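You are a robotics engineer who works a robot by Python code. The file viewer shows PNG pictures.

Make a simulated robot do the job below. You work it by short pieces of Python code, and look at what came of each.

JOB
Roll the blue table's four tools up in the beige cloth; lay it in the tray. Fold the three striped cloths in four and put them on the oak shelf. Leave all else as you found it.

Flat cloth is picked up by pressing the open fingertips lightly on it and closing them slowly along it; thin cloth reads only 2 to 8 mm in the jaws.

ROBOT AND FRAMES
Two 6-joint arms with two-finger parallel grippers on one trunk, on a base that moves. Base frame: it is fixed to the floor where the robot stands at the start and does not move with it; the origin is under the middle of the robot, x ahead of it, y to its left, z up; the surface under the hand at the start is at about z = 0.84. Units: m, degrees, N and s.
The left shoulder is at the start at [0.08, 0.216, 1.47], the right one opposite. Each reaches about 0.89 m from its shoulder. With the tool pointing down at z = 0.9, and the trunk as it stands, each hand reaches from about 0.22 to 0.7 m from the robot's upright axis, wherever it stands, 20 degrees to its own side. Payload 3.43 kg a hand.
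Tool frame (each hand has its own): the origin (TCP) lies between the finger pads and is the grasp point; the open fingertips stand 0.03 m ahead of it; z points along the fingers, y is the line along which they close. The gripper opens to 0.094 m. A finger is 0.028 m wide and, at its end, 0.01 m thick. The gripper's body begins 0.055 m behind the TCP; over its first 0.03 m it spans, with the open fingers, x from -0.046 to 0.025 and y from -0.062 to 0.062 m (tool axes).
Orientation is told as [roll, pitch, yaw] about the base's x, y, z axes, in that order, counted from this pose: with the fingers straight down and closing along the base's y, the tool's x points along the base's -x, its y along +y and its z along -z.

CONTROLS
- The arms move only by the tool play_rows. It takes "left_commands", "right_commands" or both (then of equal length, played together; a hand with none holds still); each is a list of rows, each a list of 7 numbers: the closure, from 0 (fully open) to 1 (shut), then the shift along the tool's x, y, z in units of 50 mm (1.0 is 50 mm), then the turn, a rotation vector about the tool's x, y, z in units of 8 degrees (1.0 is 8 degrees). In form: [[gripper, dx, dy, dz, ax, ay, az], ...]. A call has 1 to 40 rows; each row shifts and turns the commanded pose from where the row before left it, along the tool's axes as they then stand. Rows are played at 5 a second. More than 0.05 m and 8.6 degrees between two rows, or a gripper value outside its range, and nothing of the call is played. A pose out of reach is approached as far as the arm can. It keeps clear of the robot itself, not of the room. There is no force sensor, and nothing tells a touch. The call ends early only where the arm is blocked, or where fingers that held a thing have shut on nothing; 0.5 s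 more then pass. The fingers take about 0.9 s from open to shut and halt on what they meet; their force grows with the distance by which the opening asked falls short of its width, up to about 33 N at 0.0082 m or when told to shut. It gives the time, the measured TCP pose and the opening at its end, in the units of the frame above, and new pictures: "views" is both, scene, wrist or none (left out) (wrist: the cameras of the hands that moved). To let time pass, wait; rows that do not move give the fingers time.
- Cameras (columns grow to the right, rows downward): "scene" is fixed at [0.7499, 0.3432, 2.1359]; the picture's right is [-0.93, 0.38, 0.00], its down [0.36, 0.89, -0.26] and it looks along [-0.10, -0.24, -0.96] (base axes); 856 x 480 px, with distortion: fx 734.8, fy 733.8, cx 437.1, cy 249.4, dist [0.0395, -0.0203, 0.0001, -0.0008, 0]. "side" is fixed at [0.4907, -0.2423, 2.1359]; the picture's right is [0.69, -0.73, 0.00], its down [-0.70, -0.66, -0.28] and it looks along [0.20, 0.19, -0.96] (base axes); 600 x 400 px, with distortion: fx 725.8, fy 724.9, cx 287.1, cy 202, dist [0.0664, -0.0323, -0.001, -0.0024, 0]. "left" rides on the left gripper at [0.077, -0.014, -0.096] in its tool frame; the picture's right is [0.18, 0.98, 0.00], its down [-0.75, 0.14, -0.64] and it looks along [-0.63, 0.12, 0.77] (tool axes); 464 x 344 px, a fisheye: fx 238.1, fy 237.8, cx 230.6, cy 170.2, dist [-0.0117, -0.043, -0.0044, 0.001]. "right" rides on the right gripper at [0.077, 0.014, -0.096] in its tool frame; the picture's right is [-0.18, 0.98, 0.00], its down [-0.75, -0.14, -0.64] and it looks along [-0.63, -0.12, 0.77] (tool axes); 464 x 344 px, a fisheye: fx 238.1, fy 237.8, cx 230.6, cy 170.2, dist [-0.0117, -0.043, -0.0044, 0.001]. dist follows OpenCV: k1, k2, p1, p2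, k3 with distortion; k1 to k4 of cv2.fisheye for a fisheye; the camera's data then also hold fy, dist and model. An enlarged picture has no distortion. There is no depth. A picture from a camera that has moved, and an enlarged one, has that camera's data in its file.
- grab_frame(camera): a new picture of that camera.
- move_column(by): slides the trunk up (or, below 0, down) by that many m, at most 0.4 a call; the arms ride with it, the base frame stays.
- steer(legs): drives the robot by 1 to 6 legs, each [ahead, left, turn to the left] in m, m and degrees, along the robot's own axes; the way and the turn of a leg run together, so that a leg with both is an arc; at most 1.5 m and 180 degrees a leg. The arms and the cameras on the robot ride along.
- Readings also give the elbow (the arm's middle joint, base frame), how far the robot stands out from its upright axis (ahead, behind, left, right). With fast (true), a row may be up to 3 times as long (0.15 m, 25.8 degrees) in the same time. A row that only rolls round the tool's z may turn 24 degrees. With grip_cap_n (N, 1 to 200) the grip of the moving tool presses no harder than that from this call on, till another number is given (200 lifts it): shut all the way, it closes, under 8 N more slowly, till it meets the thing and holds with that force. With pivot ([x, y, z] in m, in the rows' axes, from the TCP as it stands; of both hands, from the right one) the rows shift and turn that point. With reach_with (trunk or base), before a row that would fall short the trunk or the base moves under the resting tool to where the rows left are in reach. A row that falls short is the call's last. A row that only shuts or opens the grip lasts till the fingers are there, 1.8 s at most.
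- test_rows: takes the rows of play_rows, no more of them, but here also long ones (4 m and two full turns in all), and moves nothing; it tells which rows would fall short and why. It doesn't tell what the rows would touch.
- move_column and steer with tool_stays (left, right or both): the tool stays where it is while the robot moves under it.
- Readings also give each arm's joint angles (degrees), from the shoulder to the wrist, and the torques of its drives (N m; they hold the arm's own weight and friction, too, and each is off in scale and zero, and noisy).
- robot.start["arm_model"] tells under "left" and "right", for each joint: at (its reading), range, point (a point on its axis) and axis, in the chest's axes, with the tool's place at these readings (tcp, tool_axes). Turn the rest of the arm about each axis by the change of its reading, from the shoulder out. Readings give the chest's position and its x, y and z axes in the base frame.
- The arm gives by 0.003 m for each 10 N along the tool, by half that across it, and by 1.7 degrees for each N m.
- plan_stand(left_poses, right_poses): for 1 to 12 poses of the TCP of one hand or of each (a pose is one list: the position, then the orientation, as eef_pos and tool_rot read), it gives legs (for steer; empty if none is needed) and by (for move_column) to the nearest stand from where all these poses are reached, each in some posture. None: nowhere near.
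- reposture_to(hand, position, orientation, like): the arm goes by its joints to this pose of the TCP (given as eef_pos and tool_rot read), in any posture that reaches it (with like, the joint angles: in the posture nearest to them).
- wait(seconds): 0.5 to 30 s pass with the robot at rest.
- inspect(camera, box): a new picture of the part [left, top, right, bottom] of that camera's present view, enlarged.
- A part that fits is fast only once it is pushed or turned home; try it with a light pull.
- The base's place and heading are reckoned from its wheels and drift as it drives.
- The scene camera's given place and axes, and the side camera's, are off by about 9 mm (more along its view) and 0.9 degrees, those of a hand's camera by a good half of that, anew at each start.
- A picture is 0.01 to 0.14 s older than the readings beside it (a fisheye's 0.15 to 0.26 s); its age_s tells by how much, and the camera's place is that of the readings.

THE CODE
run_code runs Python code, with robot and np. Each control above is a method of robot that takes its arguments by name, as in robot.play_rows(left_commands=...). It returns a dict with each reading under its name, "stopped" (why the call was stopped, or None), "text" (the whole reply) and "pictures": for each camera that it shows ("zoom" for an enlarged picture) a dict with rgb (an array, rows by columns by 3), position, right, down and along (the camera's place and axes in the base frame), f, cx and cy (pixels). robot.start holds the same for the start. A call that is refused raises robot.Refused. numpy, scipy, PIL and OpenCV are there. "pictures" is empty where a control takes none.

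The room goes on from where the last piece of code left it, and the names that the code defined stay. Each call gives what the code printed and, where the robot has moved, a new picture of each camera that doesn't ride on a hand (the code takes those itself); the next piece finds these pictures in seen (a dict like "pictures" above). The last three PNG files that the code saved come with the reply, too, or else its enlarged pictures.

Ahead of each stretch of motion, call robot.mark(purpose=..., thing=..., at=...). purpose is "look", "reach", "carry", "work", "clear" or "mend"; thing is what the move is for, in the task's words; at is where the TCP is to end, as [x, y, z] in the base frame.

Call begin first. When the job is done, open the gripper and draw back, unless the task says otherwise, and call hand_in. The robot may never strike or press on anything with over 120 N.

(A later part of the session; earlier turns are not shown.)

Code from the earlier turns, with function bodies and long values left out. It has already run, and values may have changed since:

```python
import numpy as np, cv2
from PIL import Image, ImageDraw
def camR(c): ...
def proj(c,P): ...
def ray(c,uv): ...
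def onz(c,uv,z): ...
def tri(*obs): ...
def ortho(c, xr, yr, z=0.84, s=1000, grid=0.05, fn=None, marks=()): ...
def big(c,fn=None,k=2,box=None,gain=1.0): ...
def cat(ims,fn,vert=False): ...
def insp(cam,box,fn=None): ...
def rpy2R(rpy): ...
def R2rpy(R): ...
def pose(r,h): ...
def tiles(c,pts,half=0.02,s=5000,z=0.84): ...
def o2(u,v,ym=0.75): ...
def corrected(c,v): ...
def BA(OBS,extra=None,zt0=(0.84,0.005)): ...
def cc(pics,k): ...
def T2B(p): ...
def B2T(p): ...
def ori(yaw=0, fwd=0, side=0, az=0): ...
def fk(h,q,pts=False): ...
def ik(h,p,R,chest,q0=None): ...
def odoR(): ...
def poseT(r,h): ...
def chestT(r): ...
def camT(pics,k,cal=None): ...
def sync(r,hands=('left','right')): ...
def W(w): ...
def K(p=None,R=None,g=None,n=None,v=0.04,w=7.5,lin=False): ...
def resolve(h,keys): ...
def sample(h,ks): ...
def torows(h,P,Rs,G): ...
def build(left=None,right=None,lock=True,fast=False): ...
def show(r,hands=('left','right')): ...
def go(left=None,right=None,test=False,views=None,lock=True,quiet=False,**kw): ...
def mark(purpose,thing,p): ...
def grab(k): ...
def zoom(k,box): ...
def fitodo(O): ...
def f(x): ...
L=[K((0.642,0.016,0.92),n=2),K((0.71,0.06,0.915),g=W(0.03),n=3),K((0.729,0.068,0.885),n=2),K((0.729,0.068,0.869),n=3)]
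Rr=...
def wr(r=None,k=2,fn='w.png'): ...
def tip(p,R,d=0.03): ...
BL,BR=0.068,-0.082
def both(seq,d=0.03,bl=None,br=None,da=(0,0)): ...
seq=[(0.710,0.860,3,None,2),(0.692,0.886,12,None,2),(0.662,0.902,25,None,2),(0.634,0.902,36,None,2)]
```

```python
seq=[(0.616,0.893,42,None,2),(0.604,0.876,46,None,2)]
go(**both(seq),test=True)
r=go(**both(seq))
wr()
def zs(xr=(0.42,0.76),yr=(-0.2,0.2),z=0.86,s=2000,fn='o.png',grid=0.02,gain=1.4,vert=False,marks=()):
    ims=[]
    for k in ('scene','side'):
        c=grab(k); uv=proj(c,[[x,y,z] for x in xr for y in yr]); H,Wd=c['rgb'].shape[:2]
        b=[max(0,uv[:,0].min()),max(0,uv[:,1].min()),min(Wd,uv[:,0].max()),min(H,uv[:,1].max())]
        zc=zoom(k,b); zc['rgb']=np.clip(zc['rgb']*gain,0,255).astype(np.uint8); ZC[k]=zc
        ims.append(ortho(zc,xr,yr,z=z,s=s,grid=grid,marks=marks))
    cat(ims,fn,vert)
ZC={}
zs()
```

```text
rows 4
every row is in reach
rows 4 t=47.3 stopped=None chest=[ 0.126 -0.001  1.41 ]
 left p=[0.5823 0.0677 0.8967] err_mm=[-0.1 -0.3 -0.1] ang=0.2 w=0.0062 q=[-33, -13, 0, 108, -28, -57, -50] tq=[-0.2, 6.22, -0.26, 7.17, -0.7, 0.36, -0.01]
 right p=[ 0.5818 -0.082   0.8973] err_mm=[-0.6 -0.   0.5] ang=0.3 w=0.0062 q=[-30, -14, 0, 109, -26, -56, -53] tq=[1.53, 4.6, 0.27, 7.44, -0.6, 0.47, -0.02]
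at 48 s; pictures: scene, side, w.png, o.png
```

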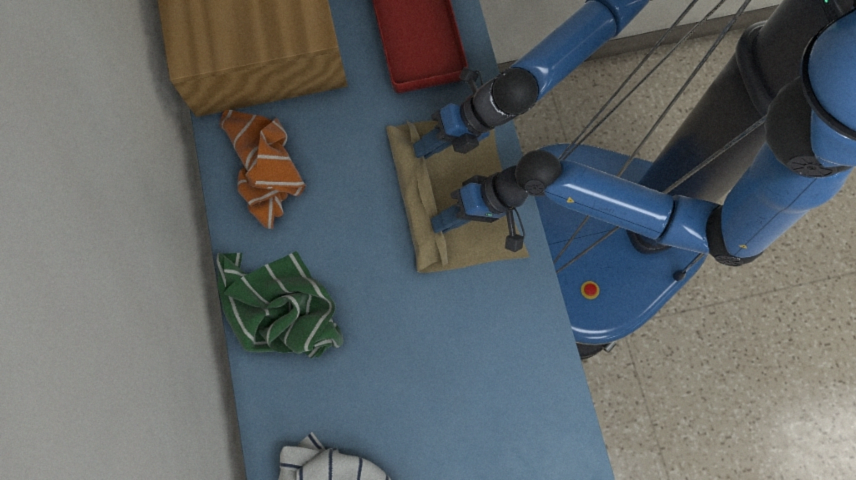

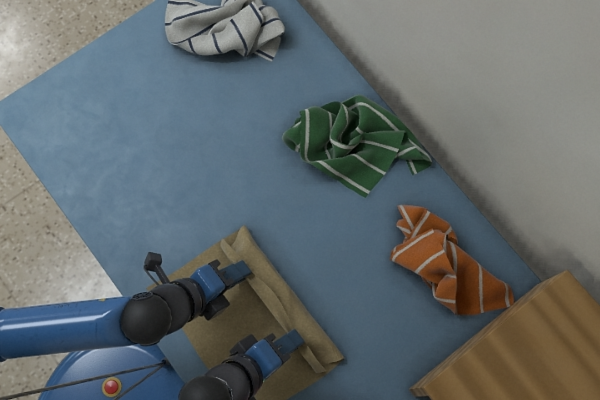

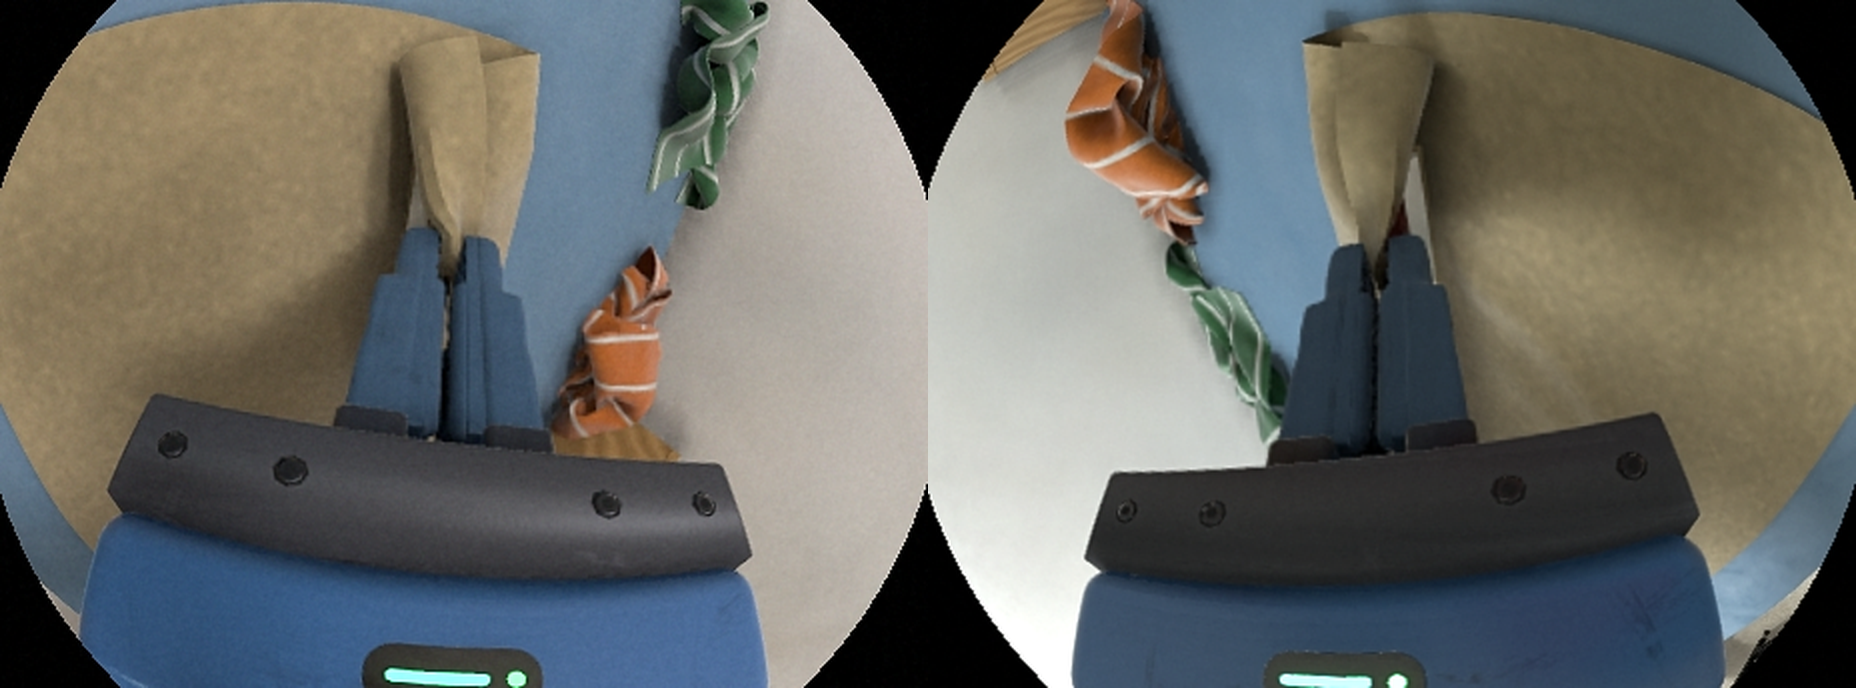

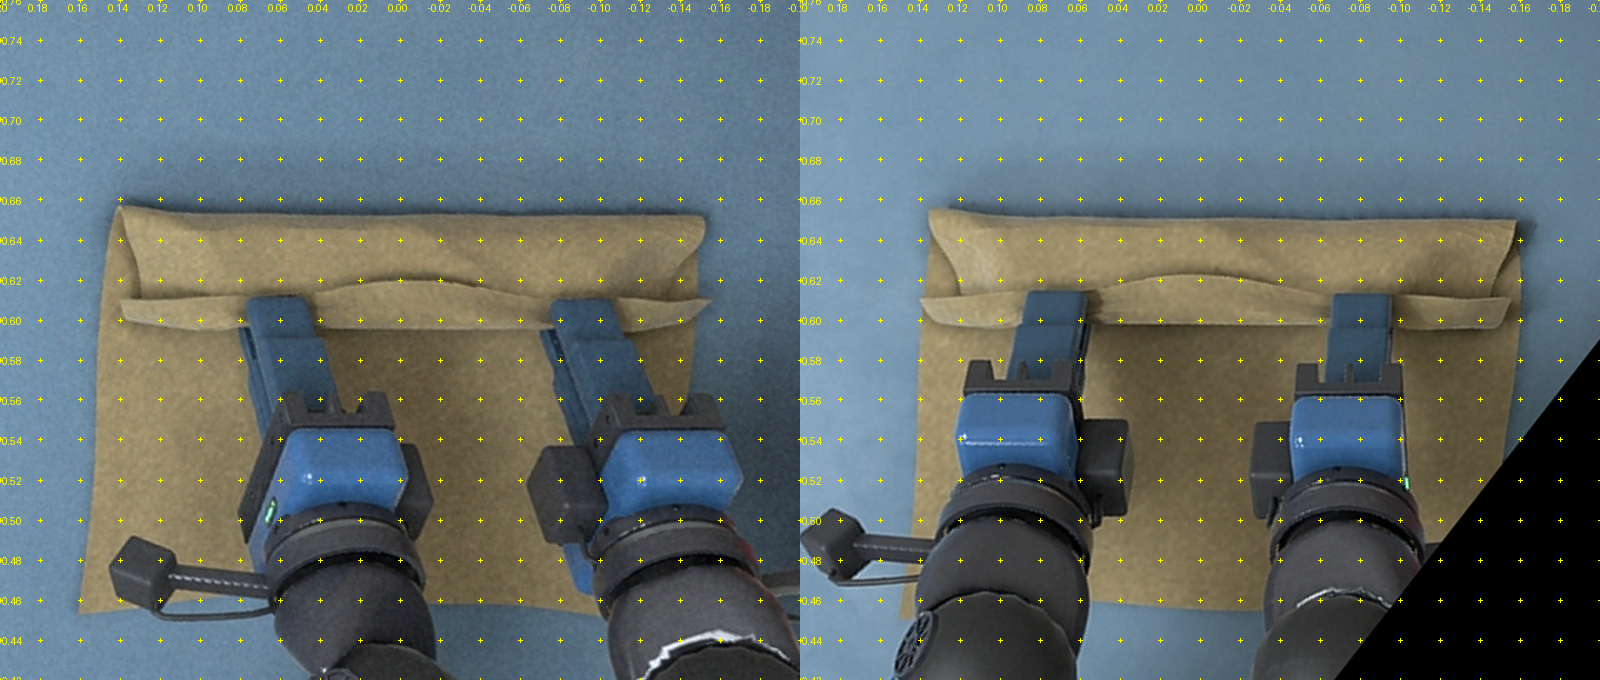

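```python
r=go(**both([(0.597,0.861,46,None,2)]),quiet=True)
mark('clear','beige cloth',(0.57,0.068,0.90))
r=go(**both([(0.596,0.862,46,W(0.022),2)]),quiet=True)
mark('reach','bundle in the beige cloth',(0.635,0.068,0.93))
r=go(**both([(0.578,0.878,42,W(0.03),2),(0.595,0.908,18,W(0.05),4),(0.628,0.905,-12,W(0.062),4)]))
wr(); zs()
```

```text
rows 10 t=52.3 stopped=None chest=[ 0.128 -0.001  1.41 ]
 left p=[0.635  0.0673 0.9324] err_mm=[ 0.8 -0.7 -1.9] ang=1.2 w=0.0622 q=[-18, 22, 0, 82, 4, -115, -72] tq=[-0.08, 18.81, 0.01, 6.61, 0.11, -0.21, -0.01]
 right p=[ 0.6315 -0.0818  0.9329] err_mm=[-2.7  0.2 -1.4] ang=2.4 w=0.0622 q=[-16, 21, 0, 85, 3, -115, -73] tq=[1.43, 14.55, 0.31, 7.13, 0.05, -0.41, -0.03]
at 52 s; pictures: scene, side, w.png, o.png
```

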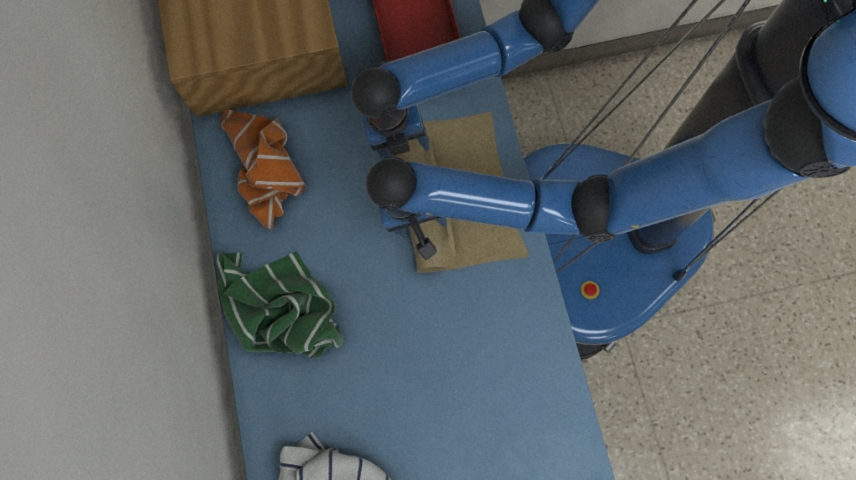

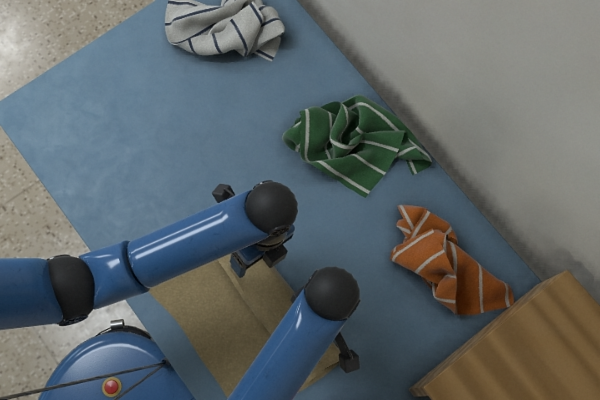

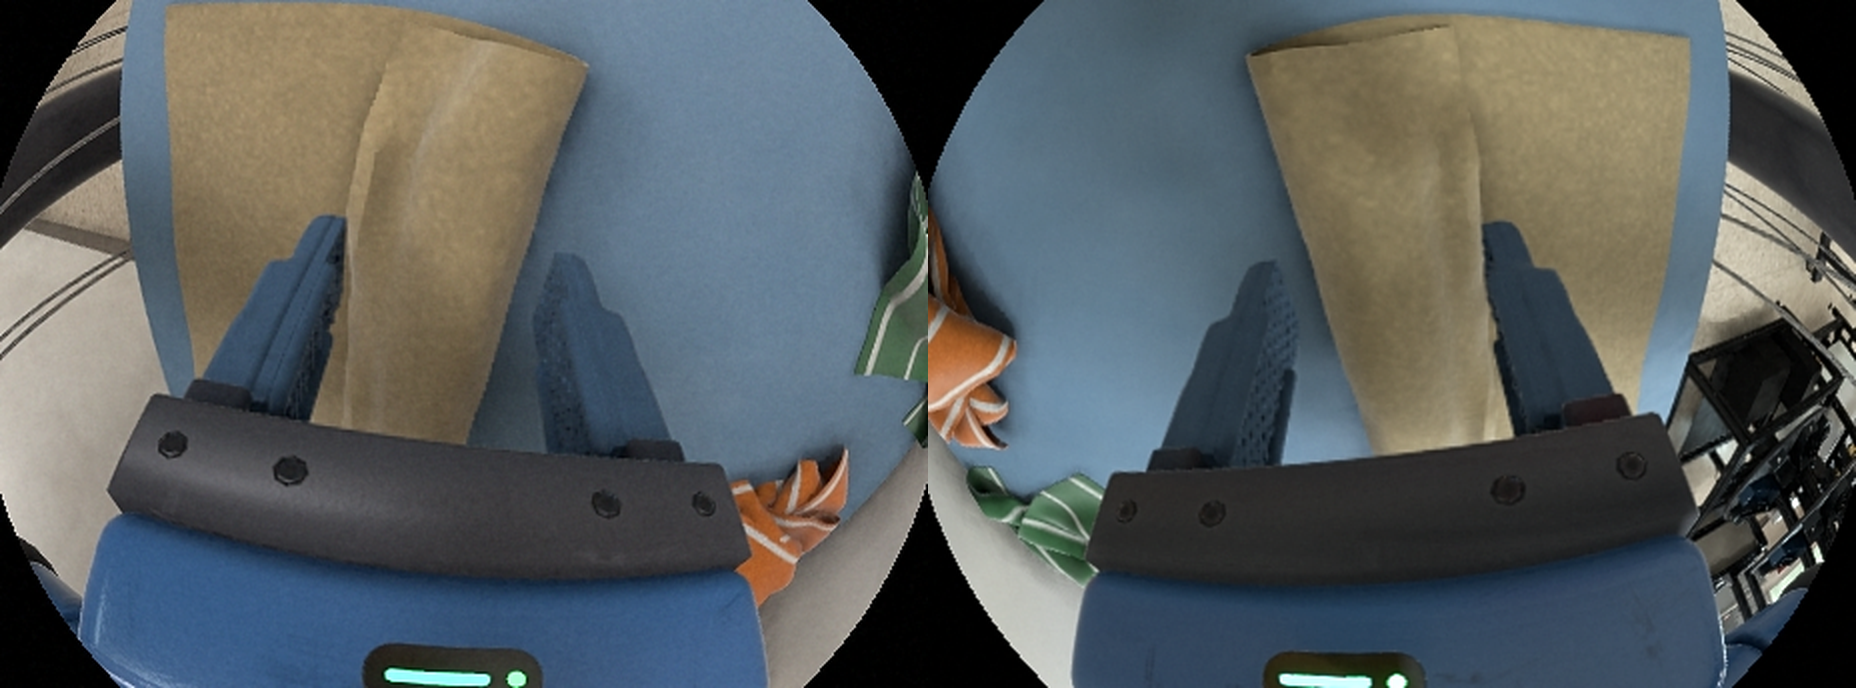

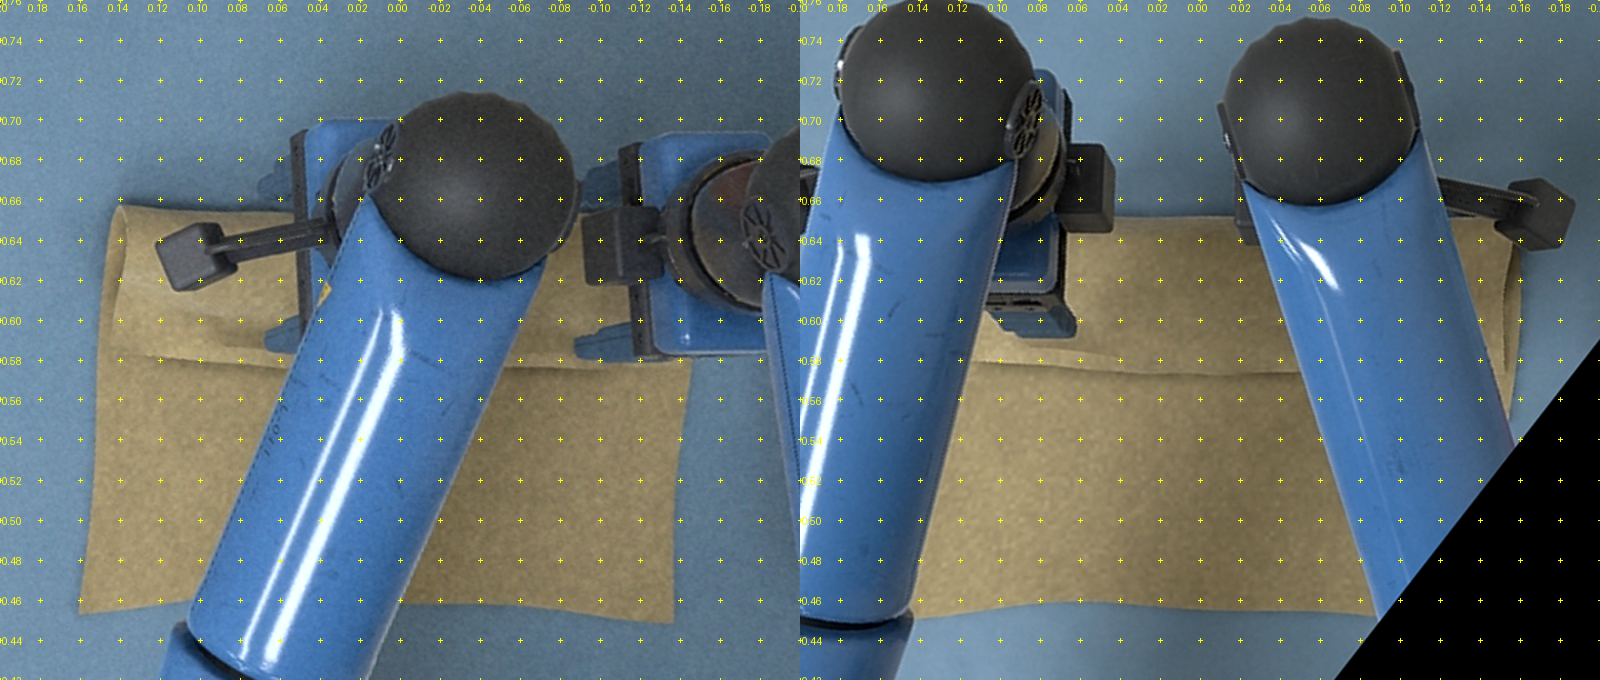

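```python
for cz in (1.44,1.47,1.50):
    ch=(np.array([0.127,0,cz]),np.eye(3)); print('chest',cz)
    for a in (0.56,0.59,0.62):
        s=''
        for t,back in ((-35,0),(-35,0.045),(55,0),(55,0.045)):
            R=ori(-90,t); p=np.array([a,0.055,0.875])-(0.018+back)*R[:,2]
            q,e,el=ik('left',p,R,ch,q0=[-20,20,0,70,0,-90,-70]); s+=' | t%d e%.3f el%d j5 %d j6 %d'%(t,e,q[3],q[4],q[5])
        print(a,s)
cat([ortho(grab('left'),(0.55,0.7),(-0.05,0.17),z=0.868,s=4000,grid=0.01),ortho(grab('right'),(0.55,0.7),(-0.18,0.04),z=0.868,s=4000,grid=0.01)],'o1.png')
```

```text
chest 1.44
0.56  | t-35 e0.004 el54 j5 11 j6 -114 | t-35 e0.019 el46 j5 11 j6 -114 | t55 e0.000 el99 j5 -49 j6 -47 | t55 e0.000 el107 j5 -49 j6 -55
0.59  | t-35 e0.000 el43 j5 10 j6 -111 | t-35 e0.001 el43 j5 10 j6 -114 | t55 e0.000 el96 j5 -46 j6 -45 | t55 e0.000 el105 j5 -46 j6 -51
0.62  | t-35 e0.000 el21 j5 9 j6 -100 | t-35 e0.000 el17 j5 9 j6 -102 | t55 e0.000 el93 j5 -43 j6 -42 | t55 e0.000 el103 j5 -43 j6 -48
chest 1.47
0.56  | t-35 e0.000 el46 j5 11 j6 -109 | t-35 e0.000 el48 j5 10 j6 -113 | t55 e0.000 el93 j5 -53 j6 -44 | t55 e0.000 el101 j5 -52 j6 -52
0.59  | t-35 e0.000 el29 j5 10 j6 -101 | t-35 e0.000 el31 j5 9 j6 -106 | t55 e0.000 el90 j5 -50 j6 -41 | t55 e0.000 el99 j5 -50 j6 -48
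0.62  | t-35 e0.011 el12 j5 9 j6 -92 | t-35 e0.010 el12 j5 9 j6 -95 | t55 e0.000 el86 j5 -48 j6 -38 | t55 e0.000 el96 j5 -47 j6 -45
chest 1.5
0.56  | t-35 e0.000 el32 j5 10 j6 -99 | t-35 e0.000 el36 j5 10 j6 -105 | t55 e0.000 el85 j5 -57 j6 -41 | t55 e0.000 el94 j5 -56 j6 -49
0.59  | t-35 e0.008 el12 j5 9 j6 -89 | t-35 e0.006 el12 j5 9 j6 -93 | t55 e0.000 el82 j5 -56 j6 -38 | t55 e0.000 el92 j5 -54 j6 -44
0.62  | t-35 e0.023 el12 j5 9 j6 -87 | t-35 e0.022 el12 j5 8 j6 -91 | t55 e0.000 el79 j5 -54 j6 -35 | t55 e0.000 el89 j5 -51 j6 -41
at 52 s; pictures: o1.png
```

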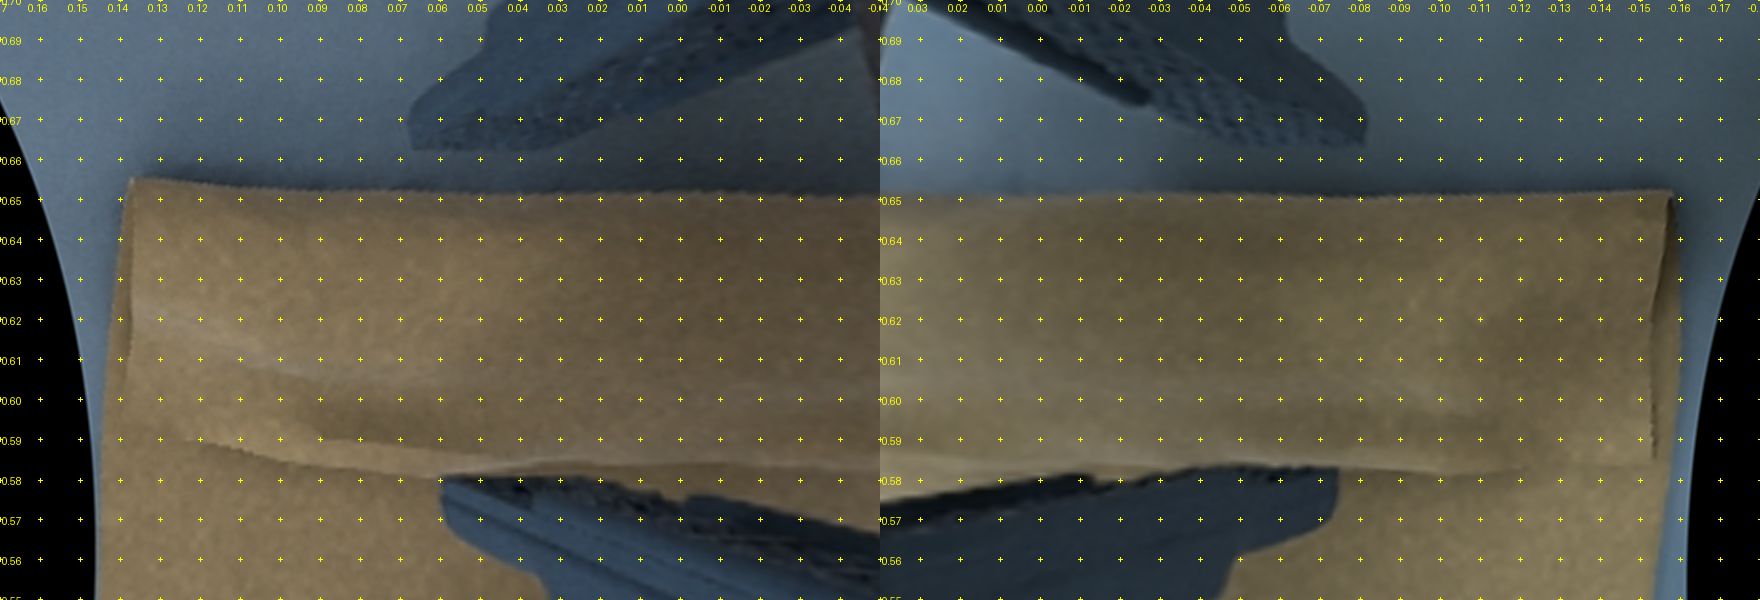

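```python
sync(r)
r=robot.move_column(by=0.06,tool_stays='both'); sync(r); show(r)
BL,BR=0.055,-0.065
mark('reach','bundle in the beige cloth',(0.6285,0.055,0.876))
seq=[(0.6285,0.878,-3,W(0.060),3),(0.6285,0.846,0,None,3)]
go(**both(seq),test=True)
r=go(**both(seq))
wr()
```

```text
t=53.8 stopped=None chest=[ 0.126 -0.001  1.47 ]
 left p=[0.6345 0.0673 0.932 ] err_mm=[0. 0. 0.] ang=0.0 w=0.0622 q=[-18, 22, 0, 72, 4, -104, -72] tq=[-0.15, 17.71, -0.11, 6.88, 0.11, -0.27, 0.03]
 right p=[ 0.6308 -0.0816  0.9328] err_mm=[0. 0. 0.] ang=0.0 w=0.0622 q=[-16, 20, 0, 76, 3, -105, -73] tq=[1.41, 13.99, 0.38, 7.21, 0.03, -0.48, -0.02]
rows 6
every row is in reach
rows 6 t=55.5 stopped=None chest=[ 0.122 -0.001  1.471]
 left p=[0.6282 0.0549 0.8854] err_mm=[-0.3 -0.1  9.4] ang=0.2 w=0.0592 q=[-20, 16, 0, 72, 0, -89, -69] tq=[-1.14, 7.35, 0.29, 1.94, 0.54, 0.28, 0.02]
 right p=[ 0.6277 -0.0649  0.8852] err_mm=[-0.8  0.1  9.2] ang=0.4 w=0.0590 q=[-20, 16, 0, 73, 0, -89, -70] tq=[0.85, 6.08, 0.37, 2.19, 0.55, 0.22, 0.0]
at 56 s; pictures: scene, side, w.png
```

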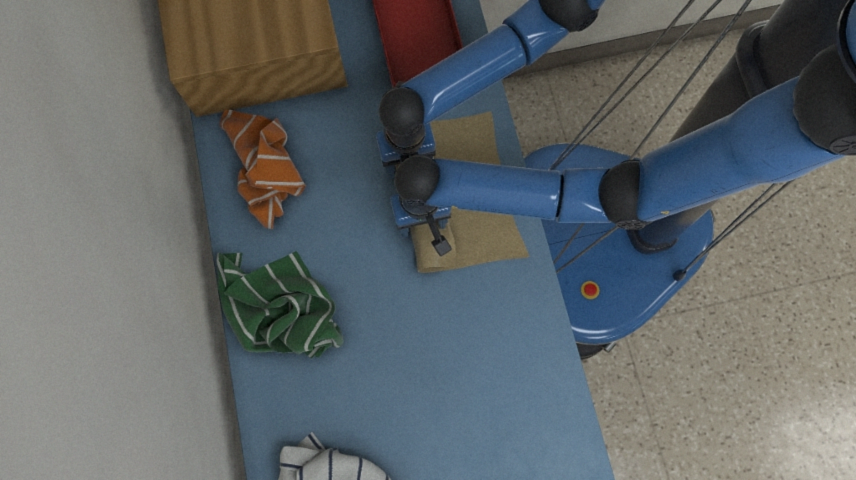

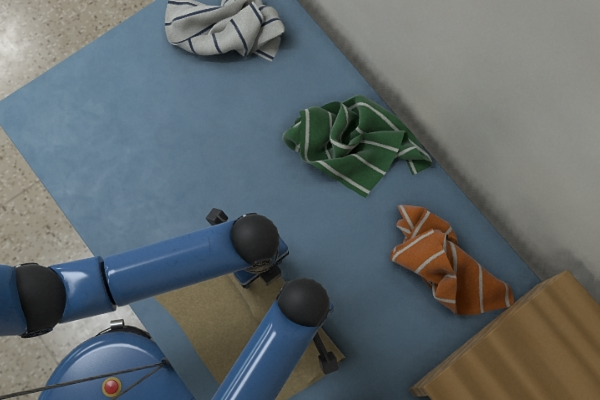

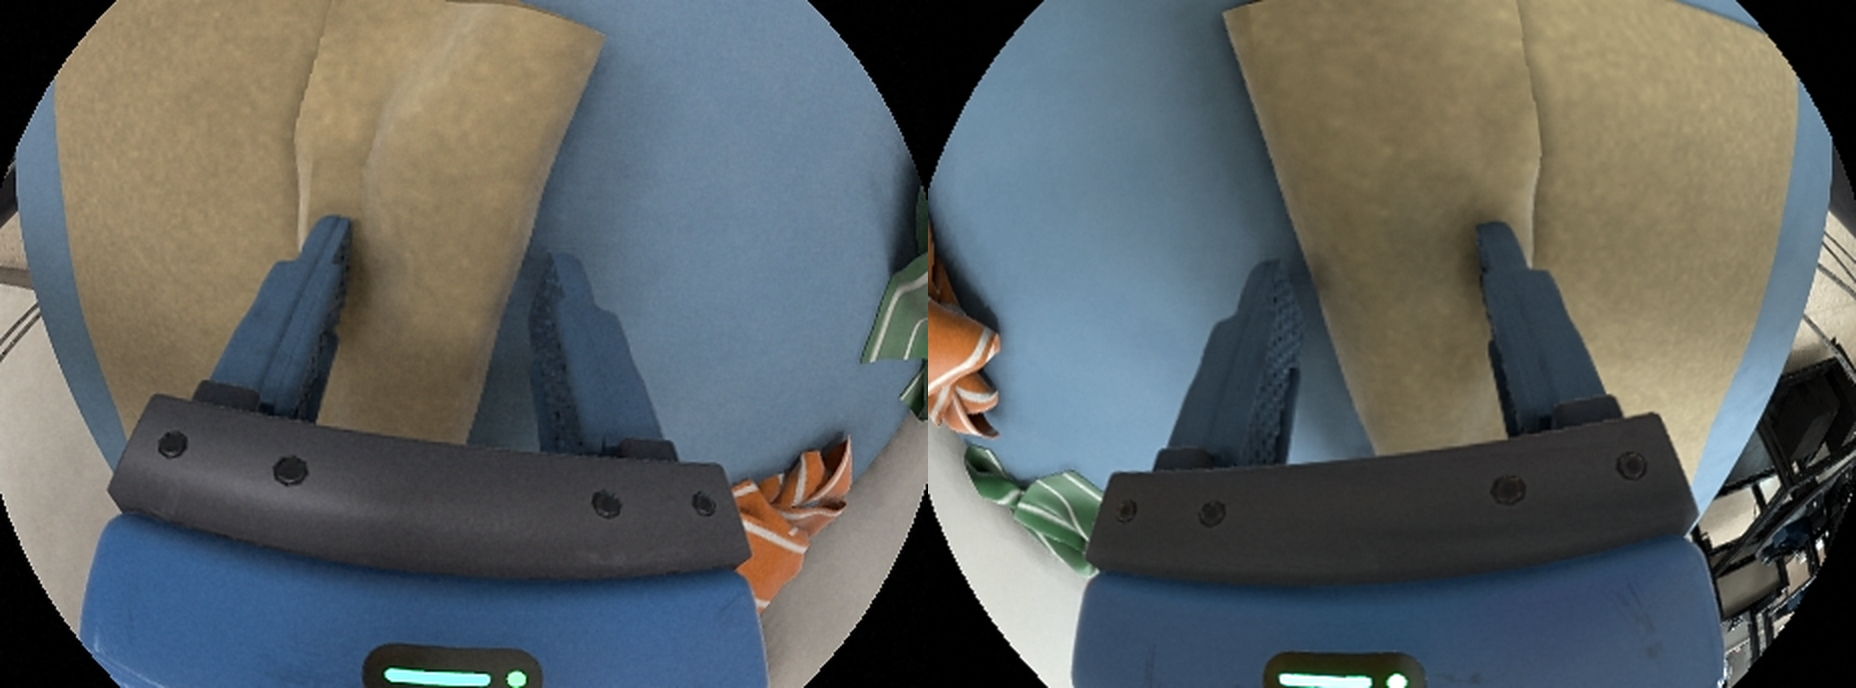

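```python
def enh(im,lo=1,hi=99.5):
    a=np.array(im).astype(float); l=np.percentile(a,lo); h=np.percentile(a,hi); return Image.fromarray(np.clip((a-l)/(h-l)*255,0,255).astype(np.uint8))
a=zoom('left',(120,0,320,170)); b=zoom('right',(130,0,330,170))
cat([enh(a['rgb']).resize((900,int(900*a['rgb'].shape[0]/a['rgb'].shape[1]))),enh(b['rgb']).resize((900,int(900*b['rgb'].shape[0]/b['rgb'].shape[1])))],'z1.png')
cat([enh(ortho(a,(0.55,0.68),(0.02,0.17),z=0.856,s=5000,grid=0.01)),enh(ortho(b,(0.55,0.68),(-0.18,-0.03),z=0.856,s=5000,grid=0.01))],'o1.png')
c=zoom('scene',(395,225,475,280)); enh(c['rgb']).save('z2.png')
```

```text
at 56 s; pictures: z1.png, o1.png, z2.png
```

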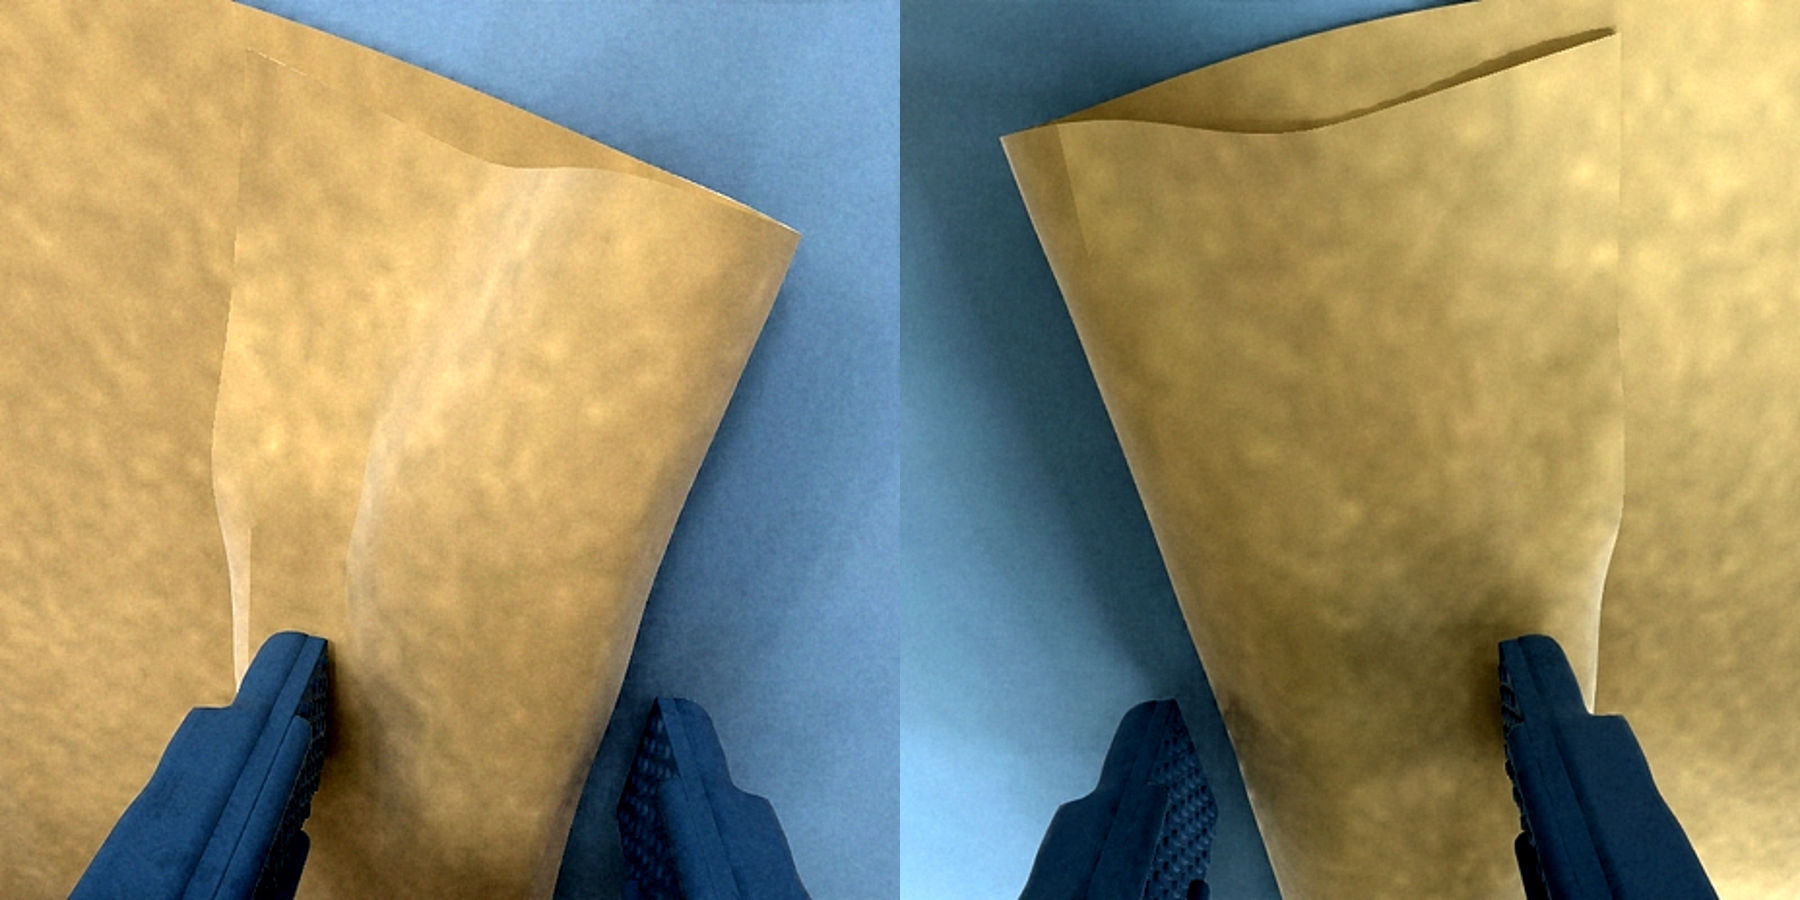

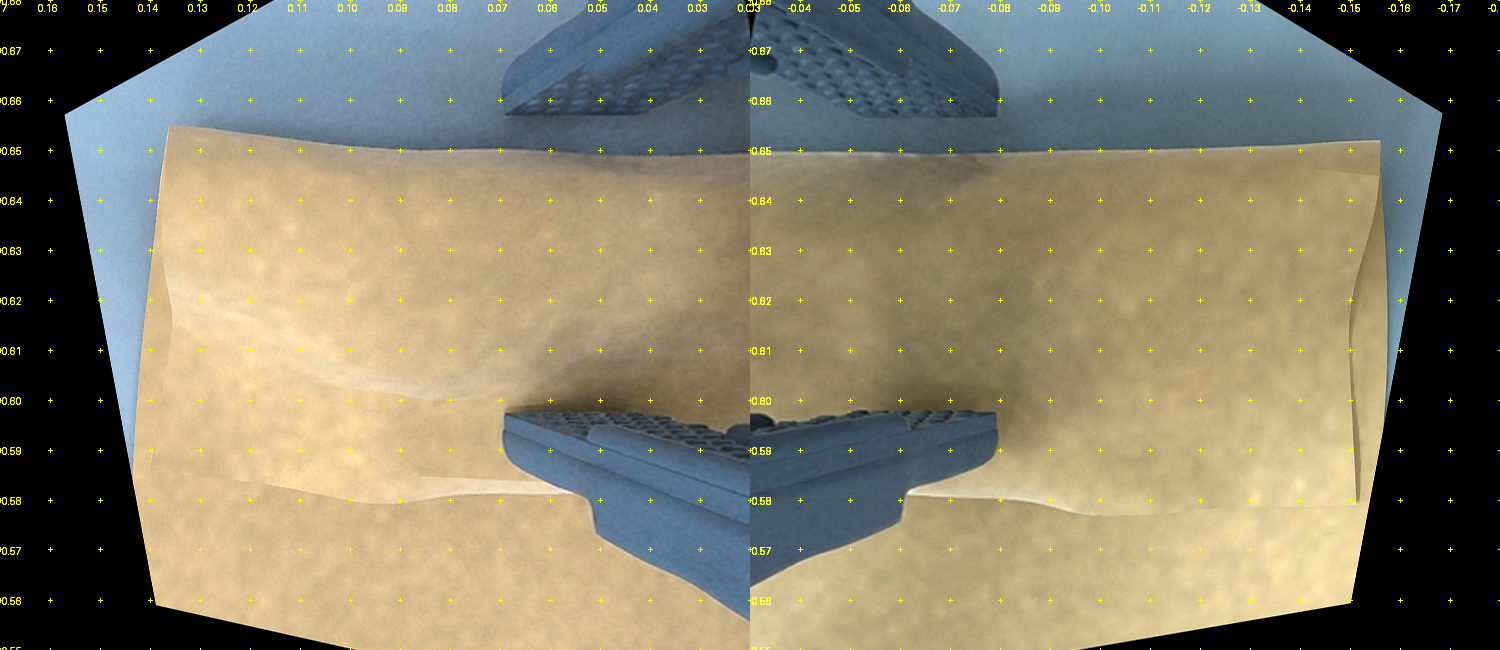

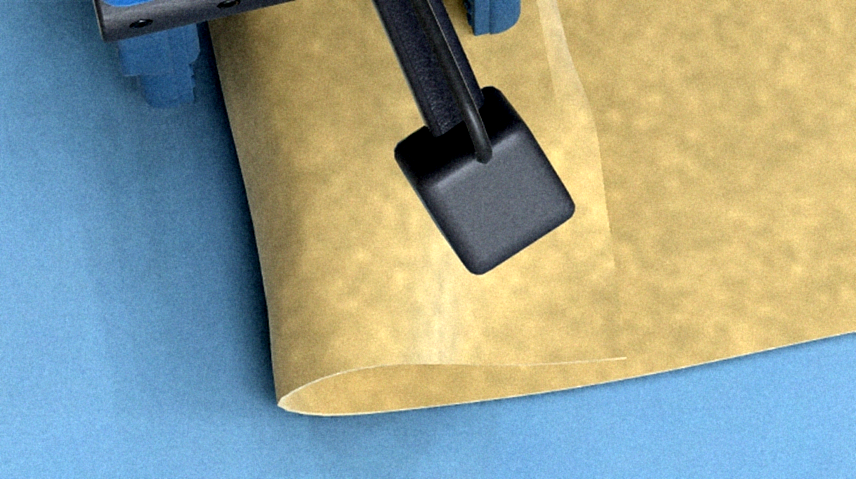

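```python
mark('mend','bundle in the beige cloth',(0.620,0.055,0.875))
seq=[(0.6285,0.866,0,None,2),(0.620,0.867,0,W(0.074),3),(0.620,0.853,0,None,2),(0.620,0.8455,0,None,2)]
r=go(**both(seq))
wr()
```

```text
rows 9 t=58.3 stopped=None chest=[ 0.127 -0.001  1.47 ]
 left p=[0.6195 0.0555 0.8766] err_mm=[-0.5  0.5  1.1] ang=0.3 w=0.0740 q=[-21, 15, 0, 74, 0, -88, -69] tq=[-0.24, 15.37, 0.09, 6.54, -0.01, -0.07, -0.03]
 right p=[ 0.6198 -0.0659  0.8767] err_mm=[-0.2 -0.9  1.2] ang=0.2 w=0.0742 q=[-20, 14, 0, 74, 0, -89, -70] tq=[1.54, 12.33, 0.25, 7.05, -0.02, -0.22, -0.01]
at 58 s; pictures: scene, side, w.png
```

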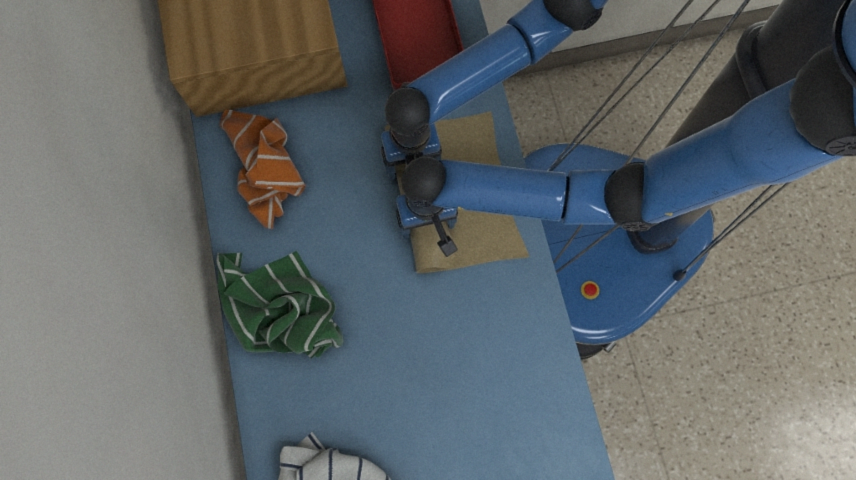

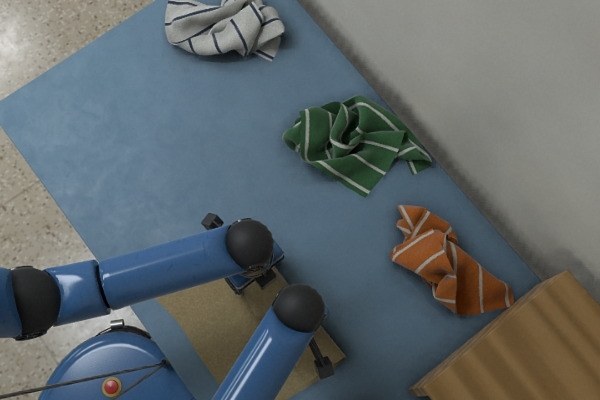

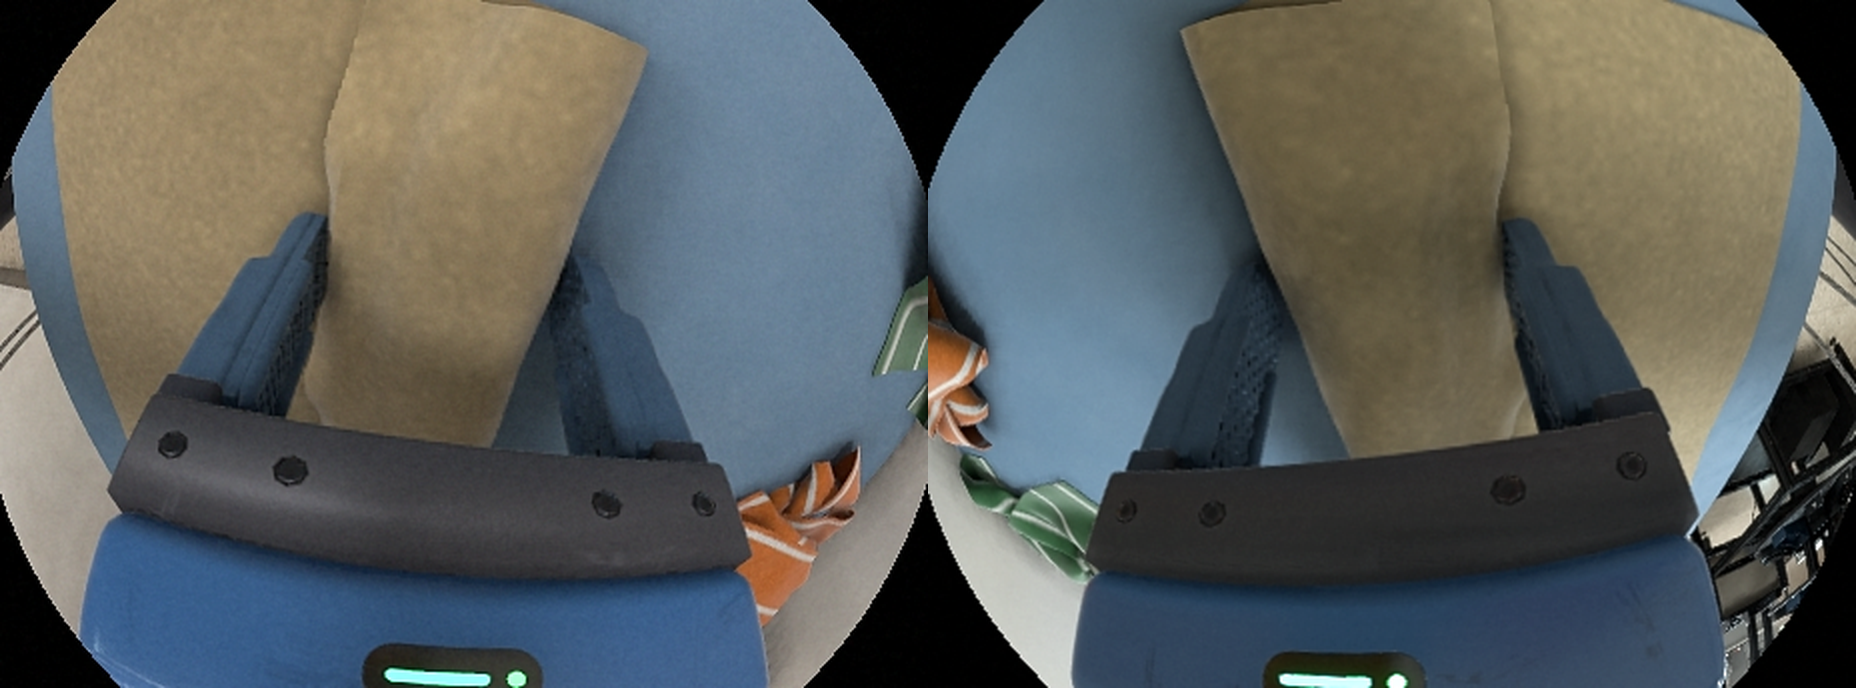

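```python
mark('work','bundle in the beige cloth (gather and roll)',(0.626,0.055,0.876))
r=go(**both([(0.626,0.8455,0,W(0.045),4),(0.626,0.8455,0,W(0.02),3)]),grip_cap_n=18)
wr()
```

```text
rows 7 t=63.0 stopped=None chest=[ 0.126 -0.001  1.47 ]
 left p=[0.6264 0.0553 0.88  ] err_mm=[0.4 0.3 4.5] ang=0.2 w=0.0288 q=[-21, 16, 0, 73, 0, -88, -69] tq=[-0.37, 11.73, -0.17, 4.85, -0.06, -0.01, 0.05]
 right p=[ 0.6273 -0.0651  0.8803] err_mm=[ 1.3 -0.1  4.8] ang=0.2 w=0.0280 q=[-20, 15, 0, 73, 0, -88, -70] tq=[0.96, 9.25, 0.37, 5.25, -0.03, -0.25, 0.08]
at 63 s; pictures: scene, side, w.png
```

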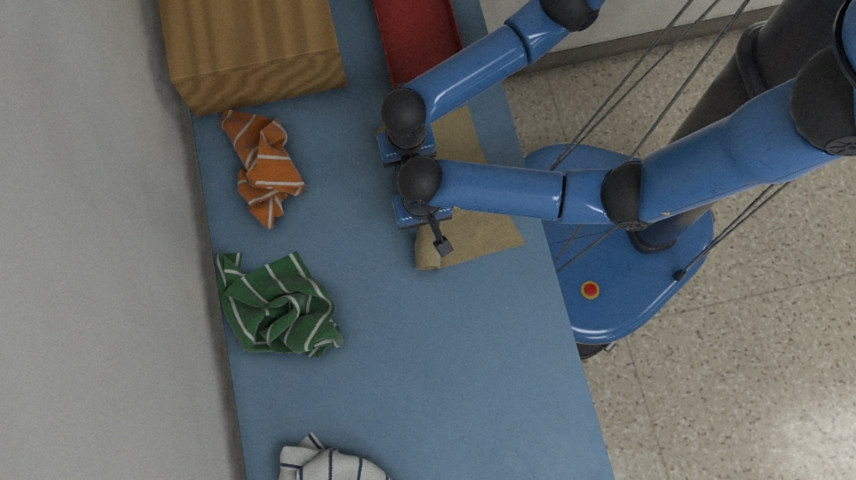

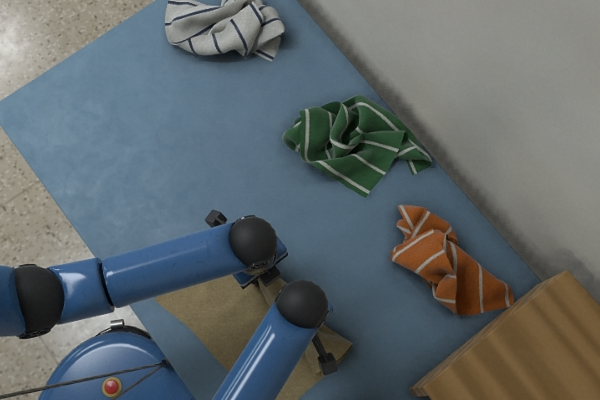

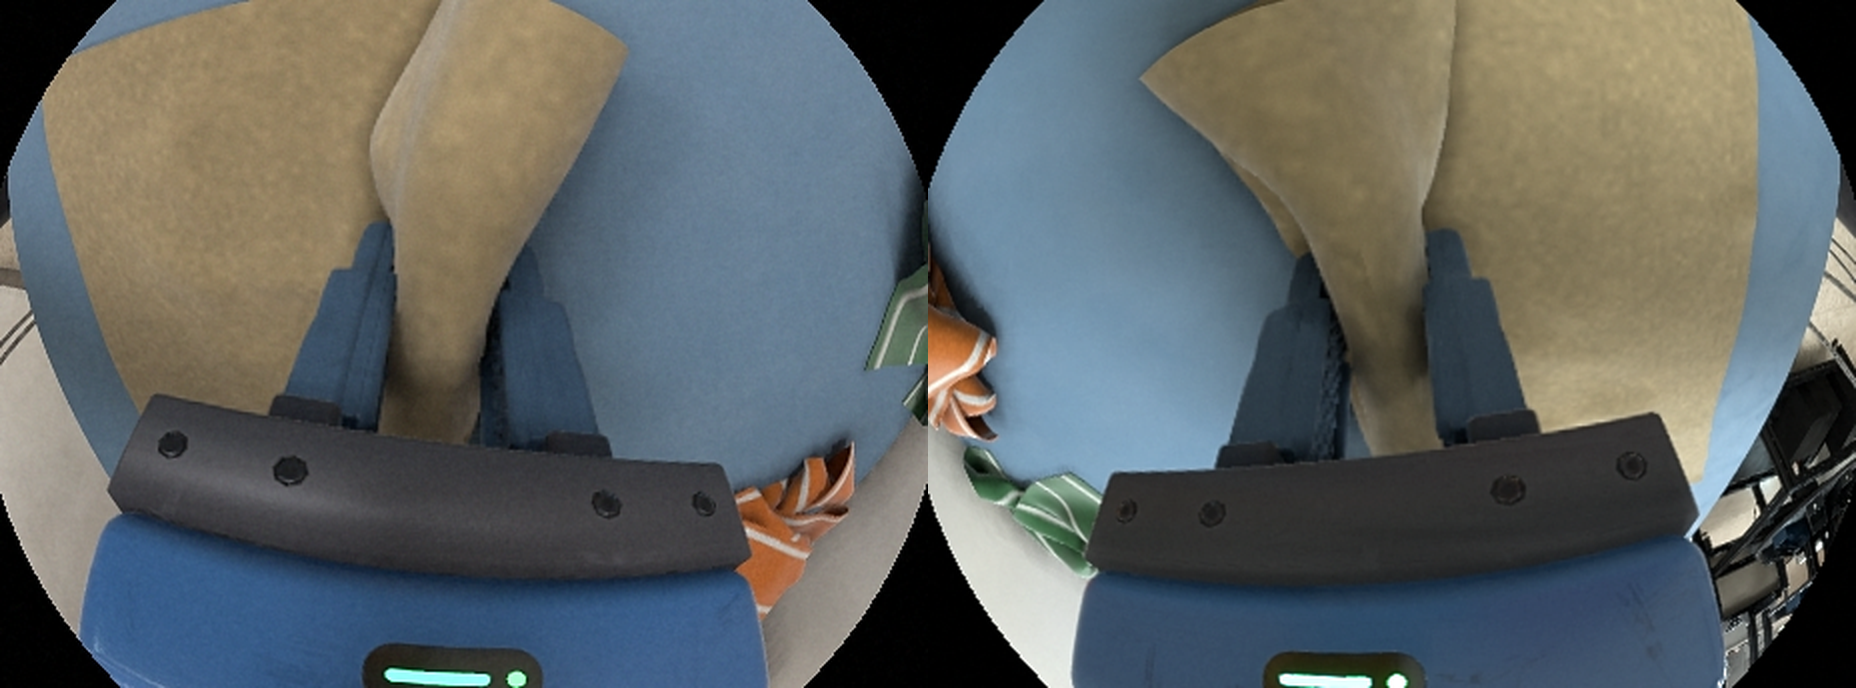

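```python
zs(z=0.842,gain=1.5)
a=zoom('left',(120,0,340,220)); b=zoom('right',(100,0,320,220))
cat([enh(a['rgb']).resize((800,int(800*a['rgb'].shape[0]/a['rgb'].shape[1]))),enh(b['rgb']).resize((800,int(800*b['rgb'].shape[0]/b['rgb'].shape[1])))],'z1.png')
c=zoom('scene',(385,215,475,280)); d=zoom('side',(230,250,370,390)); cat([enh(c['rgb']),enh(d['rgb'])],'z2.png')
```

```text
at 69 s; pictures: o.png, z1.png, z2.png
```

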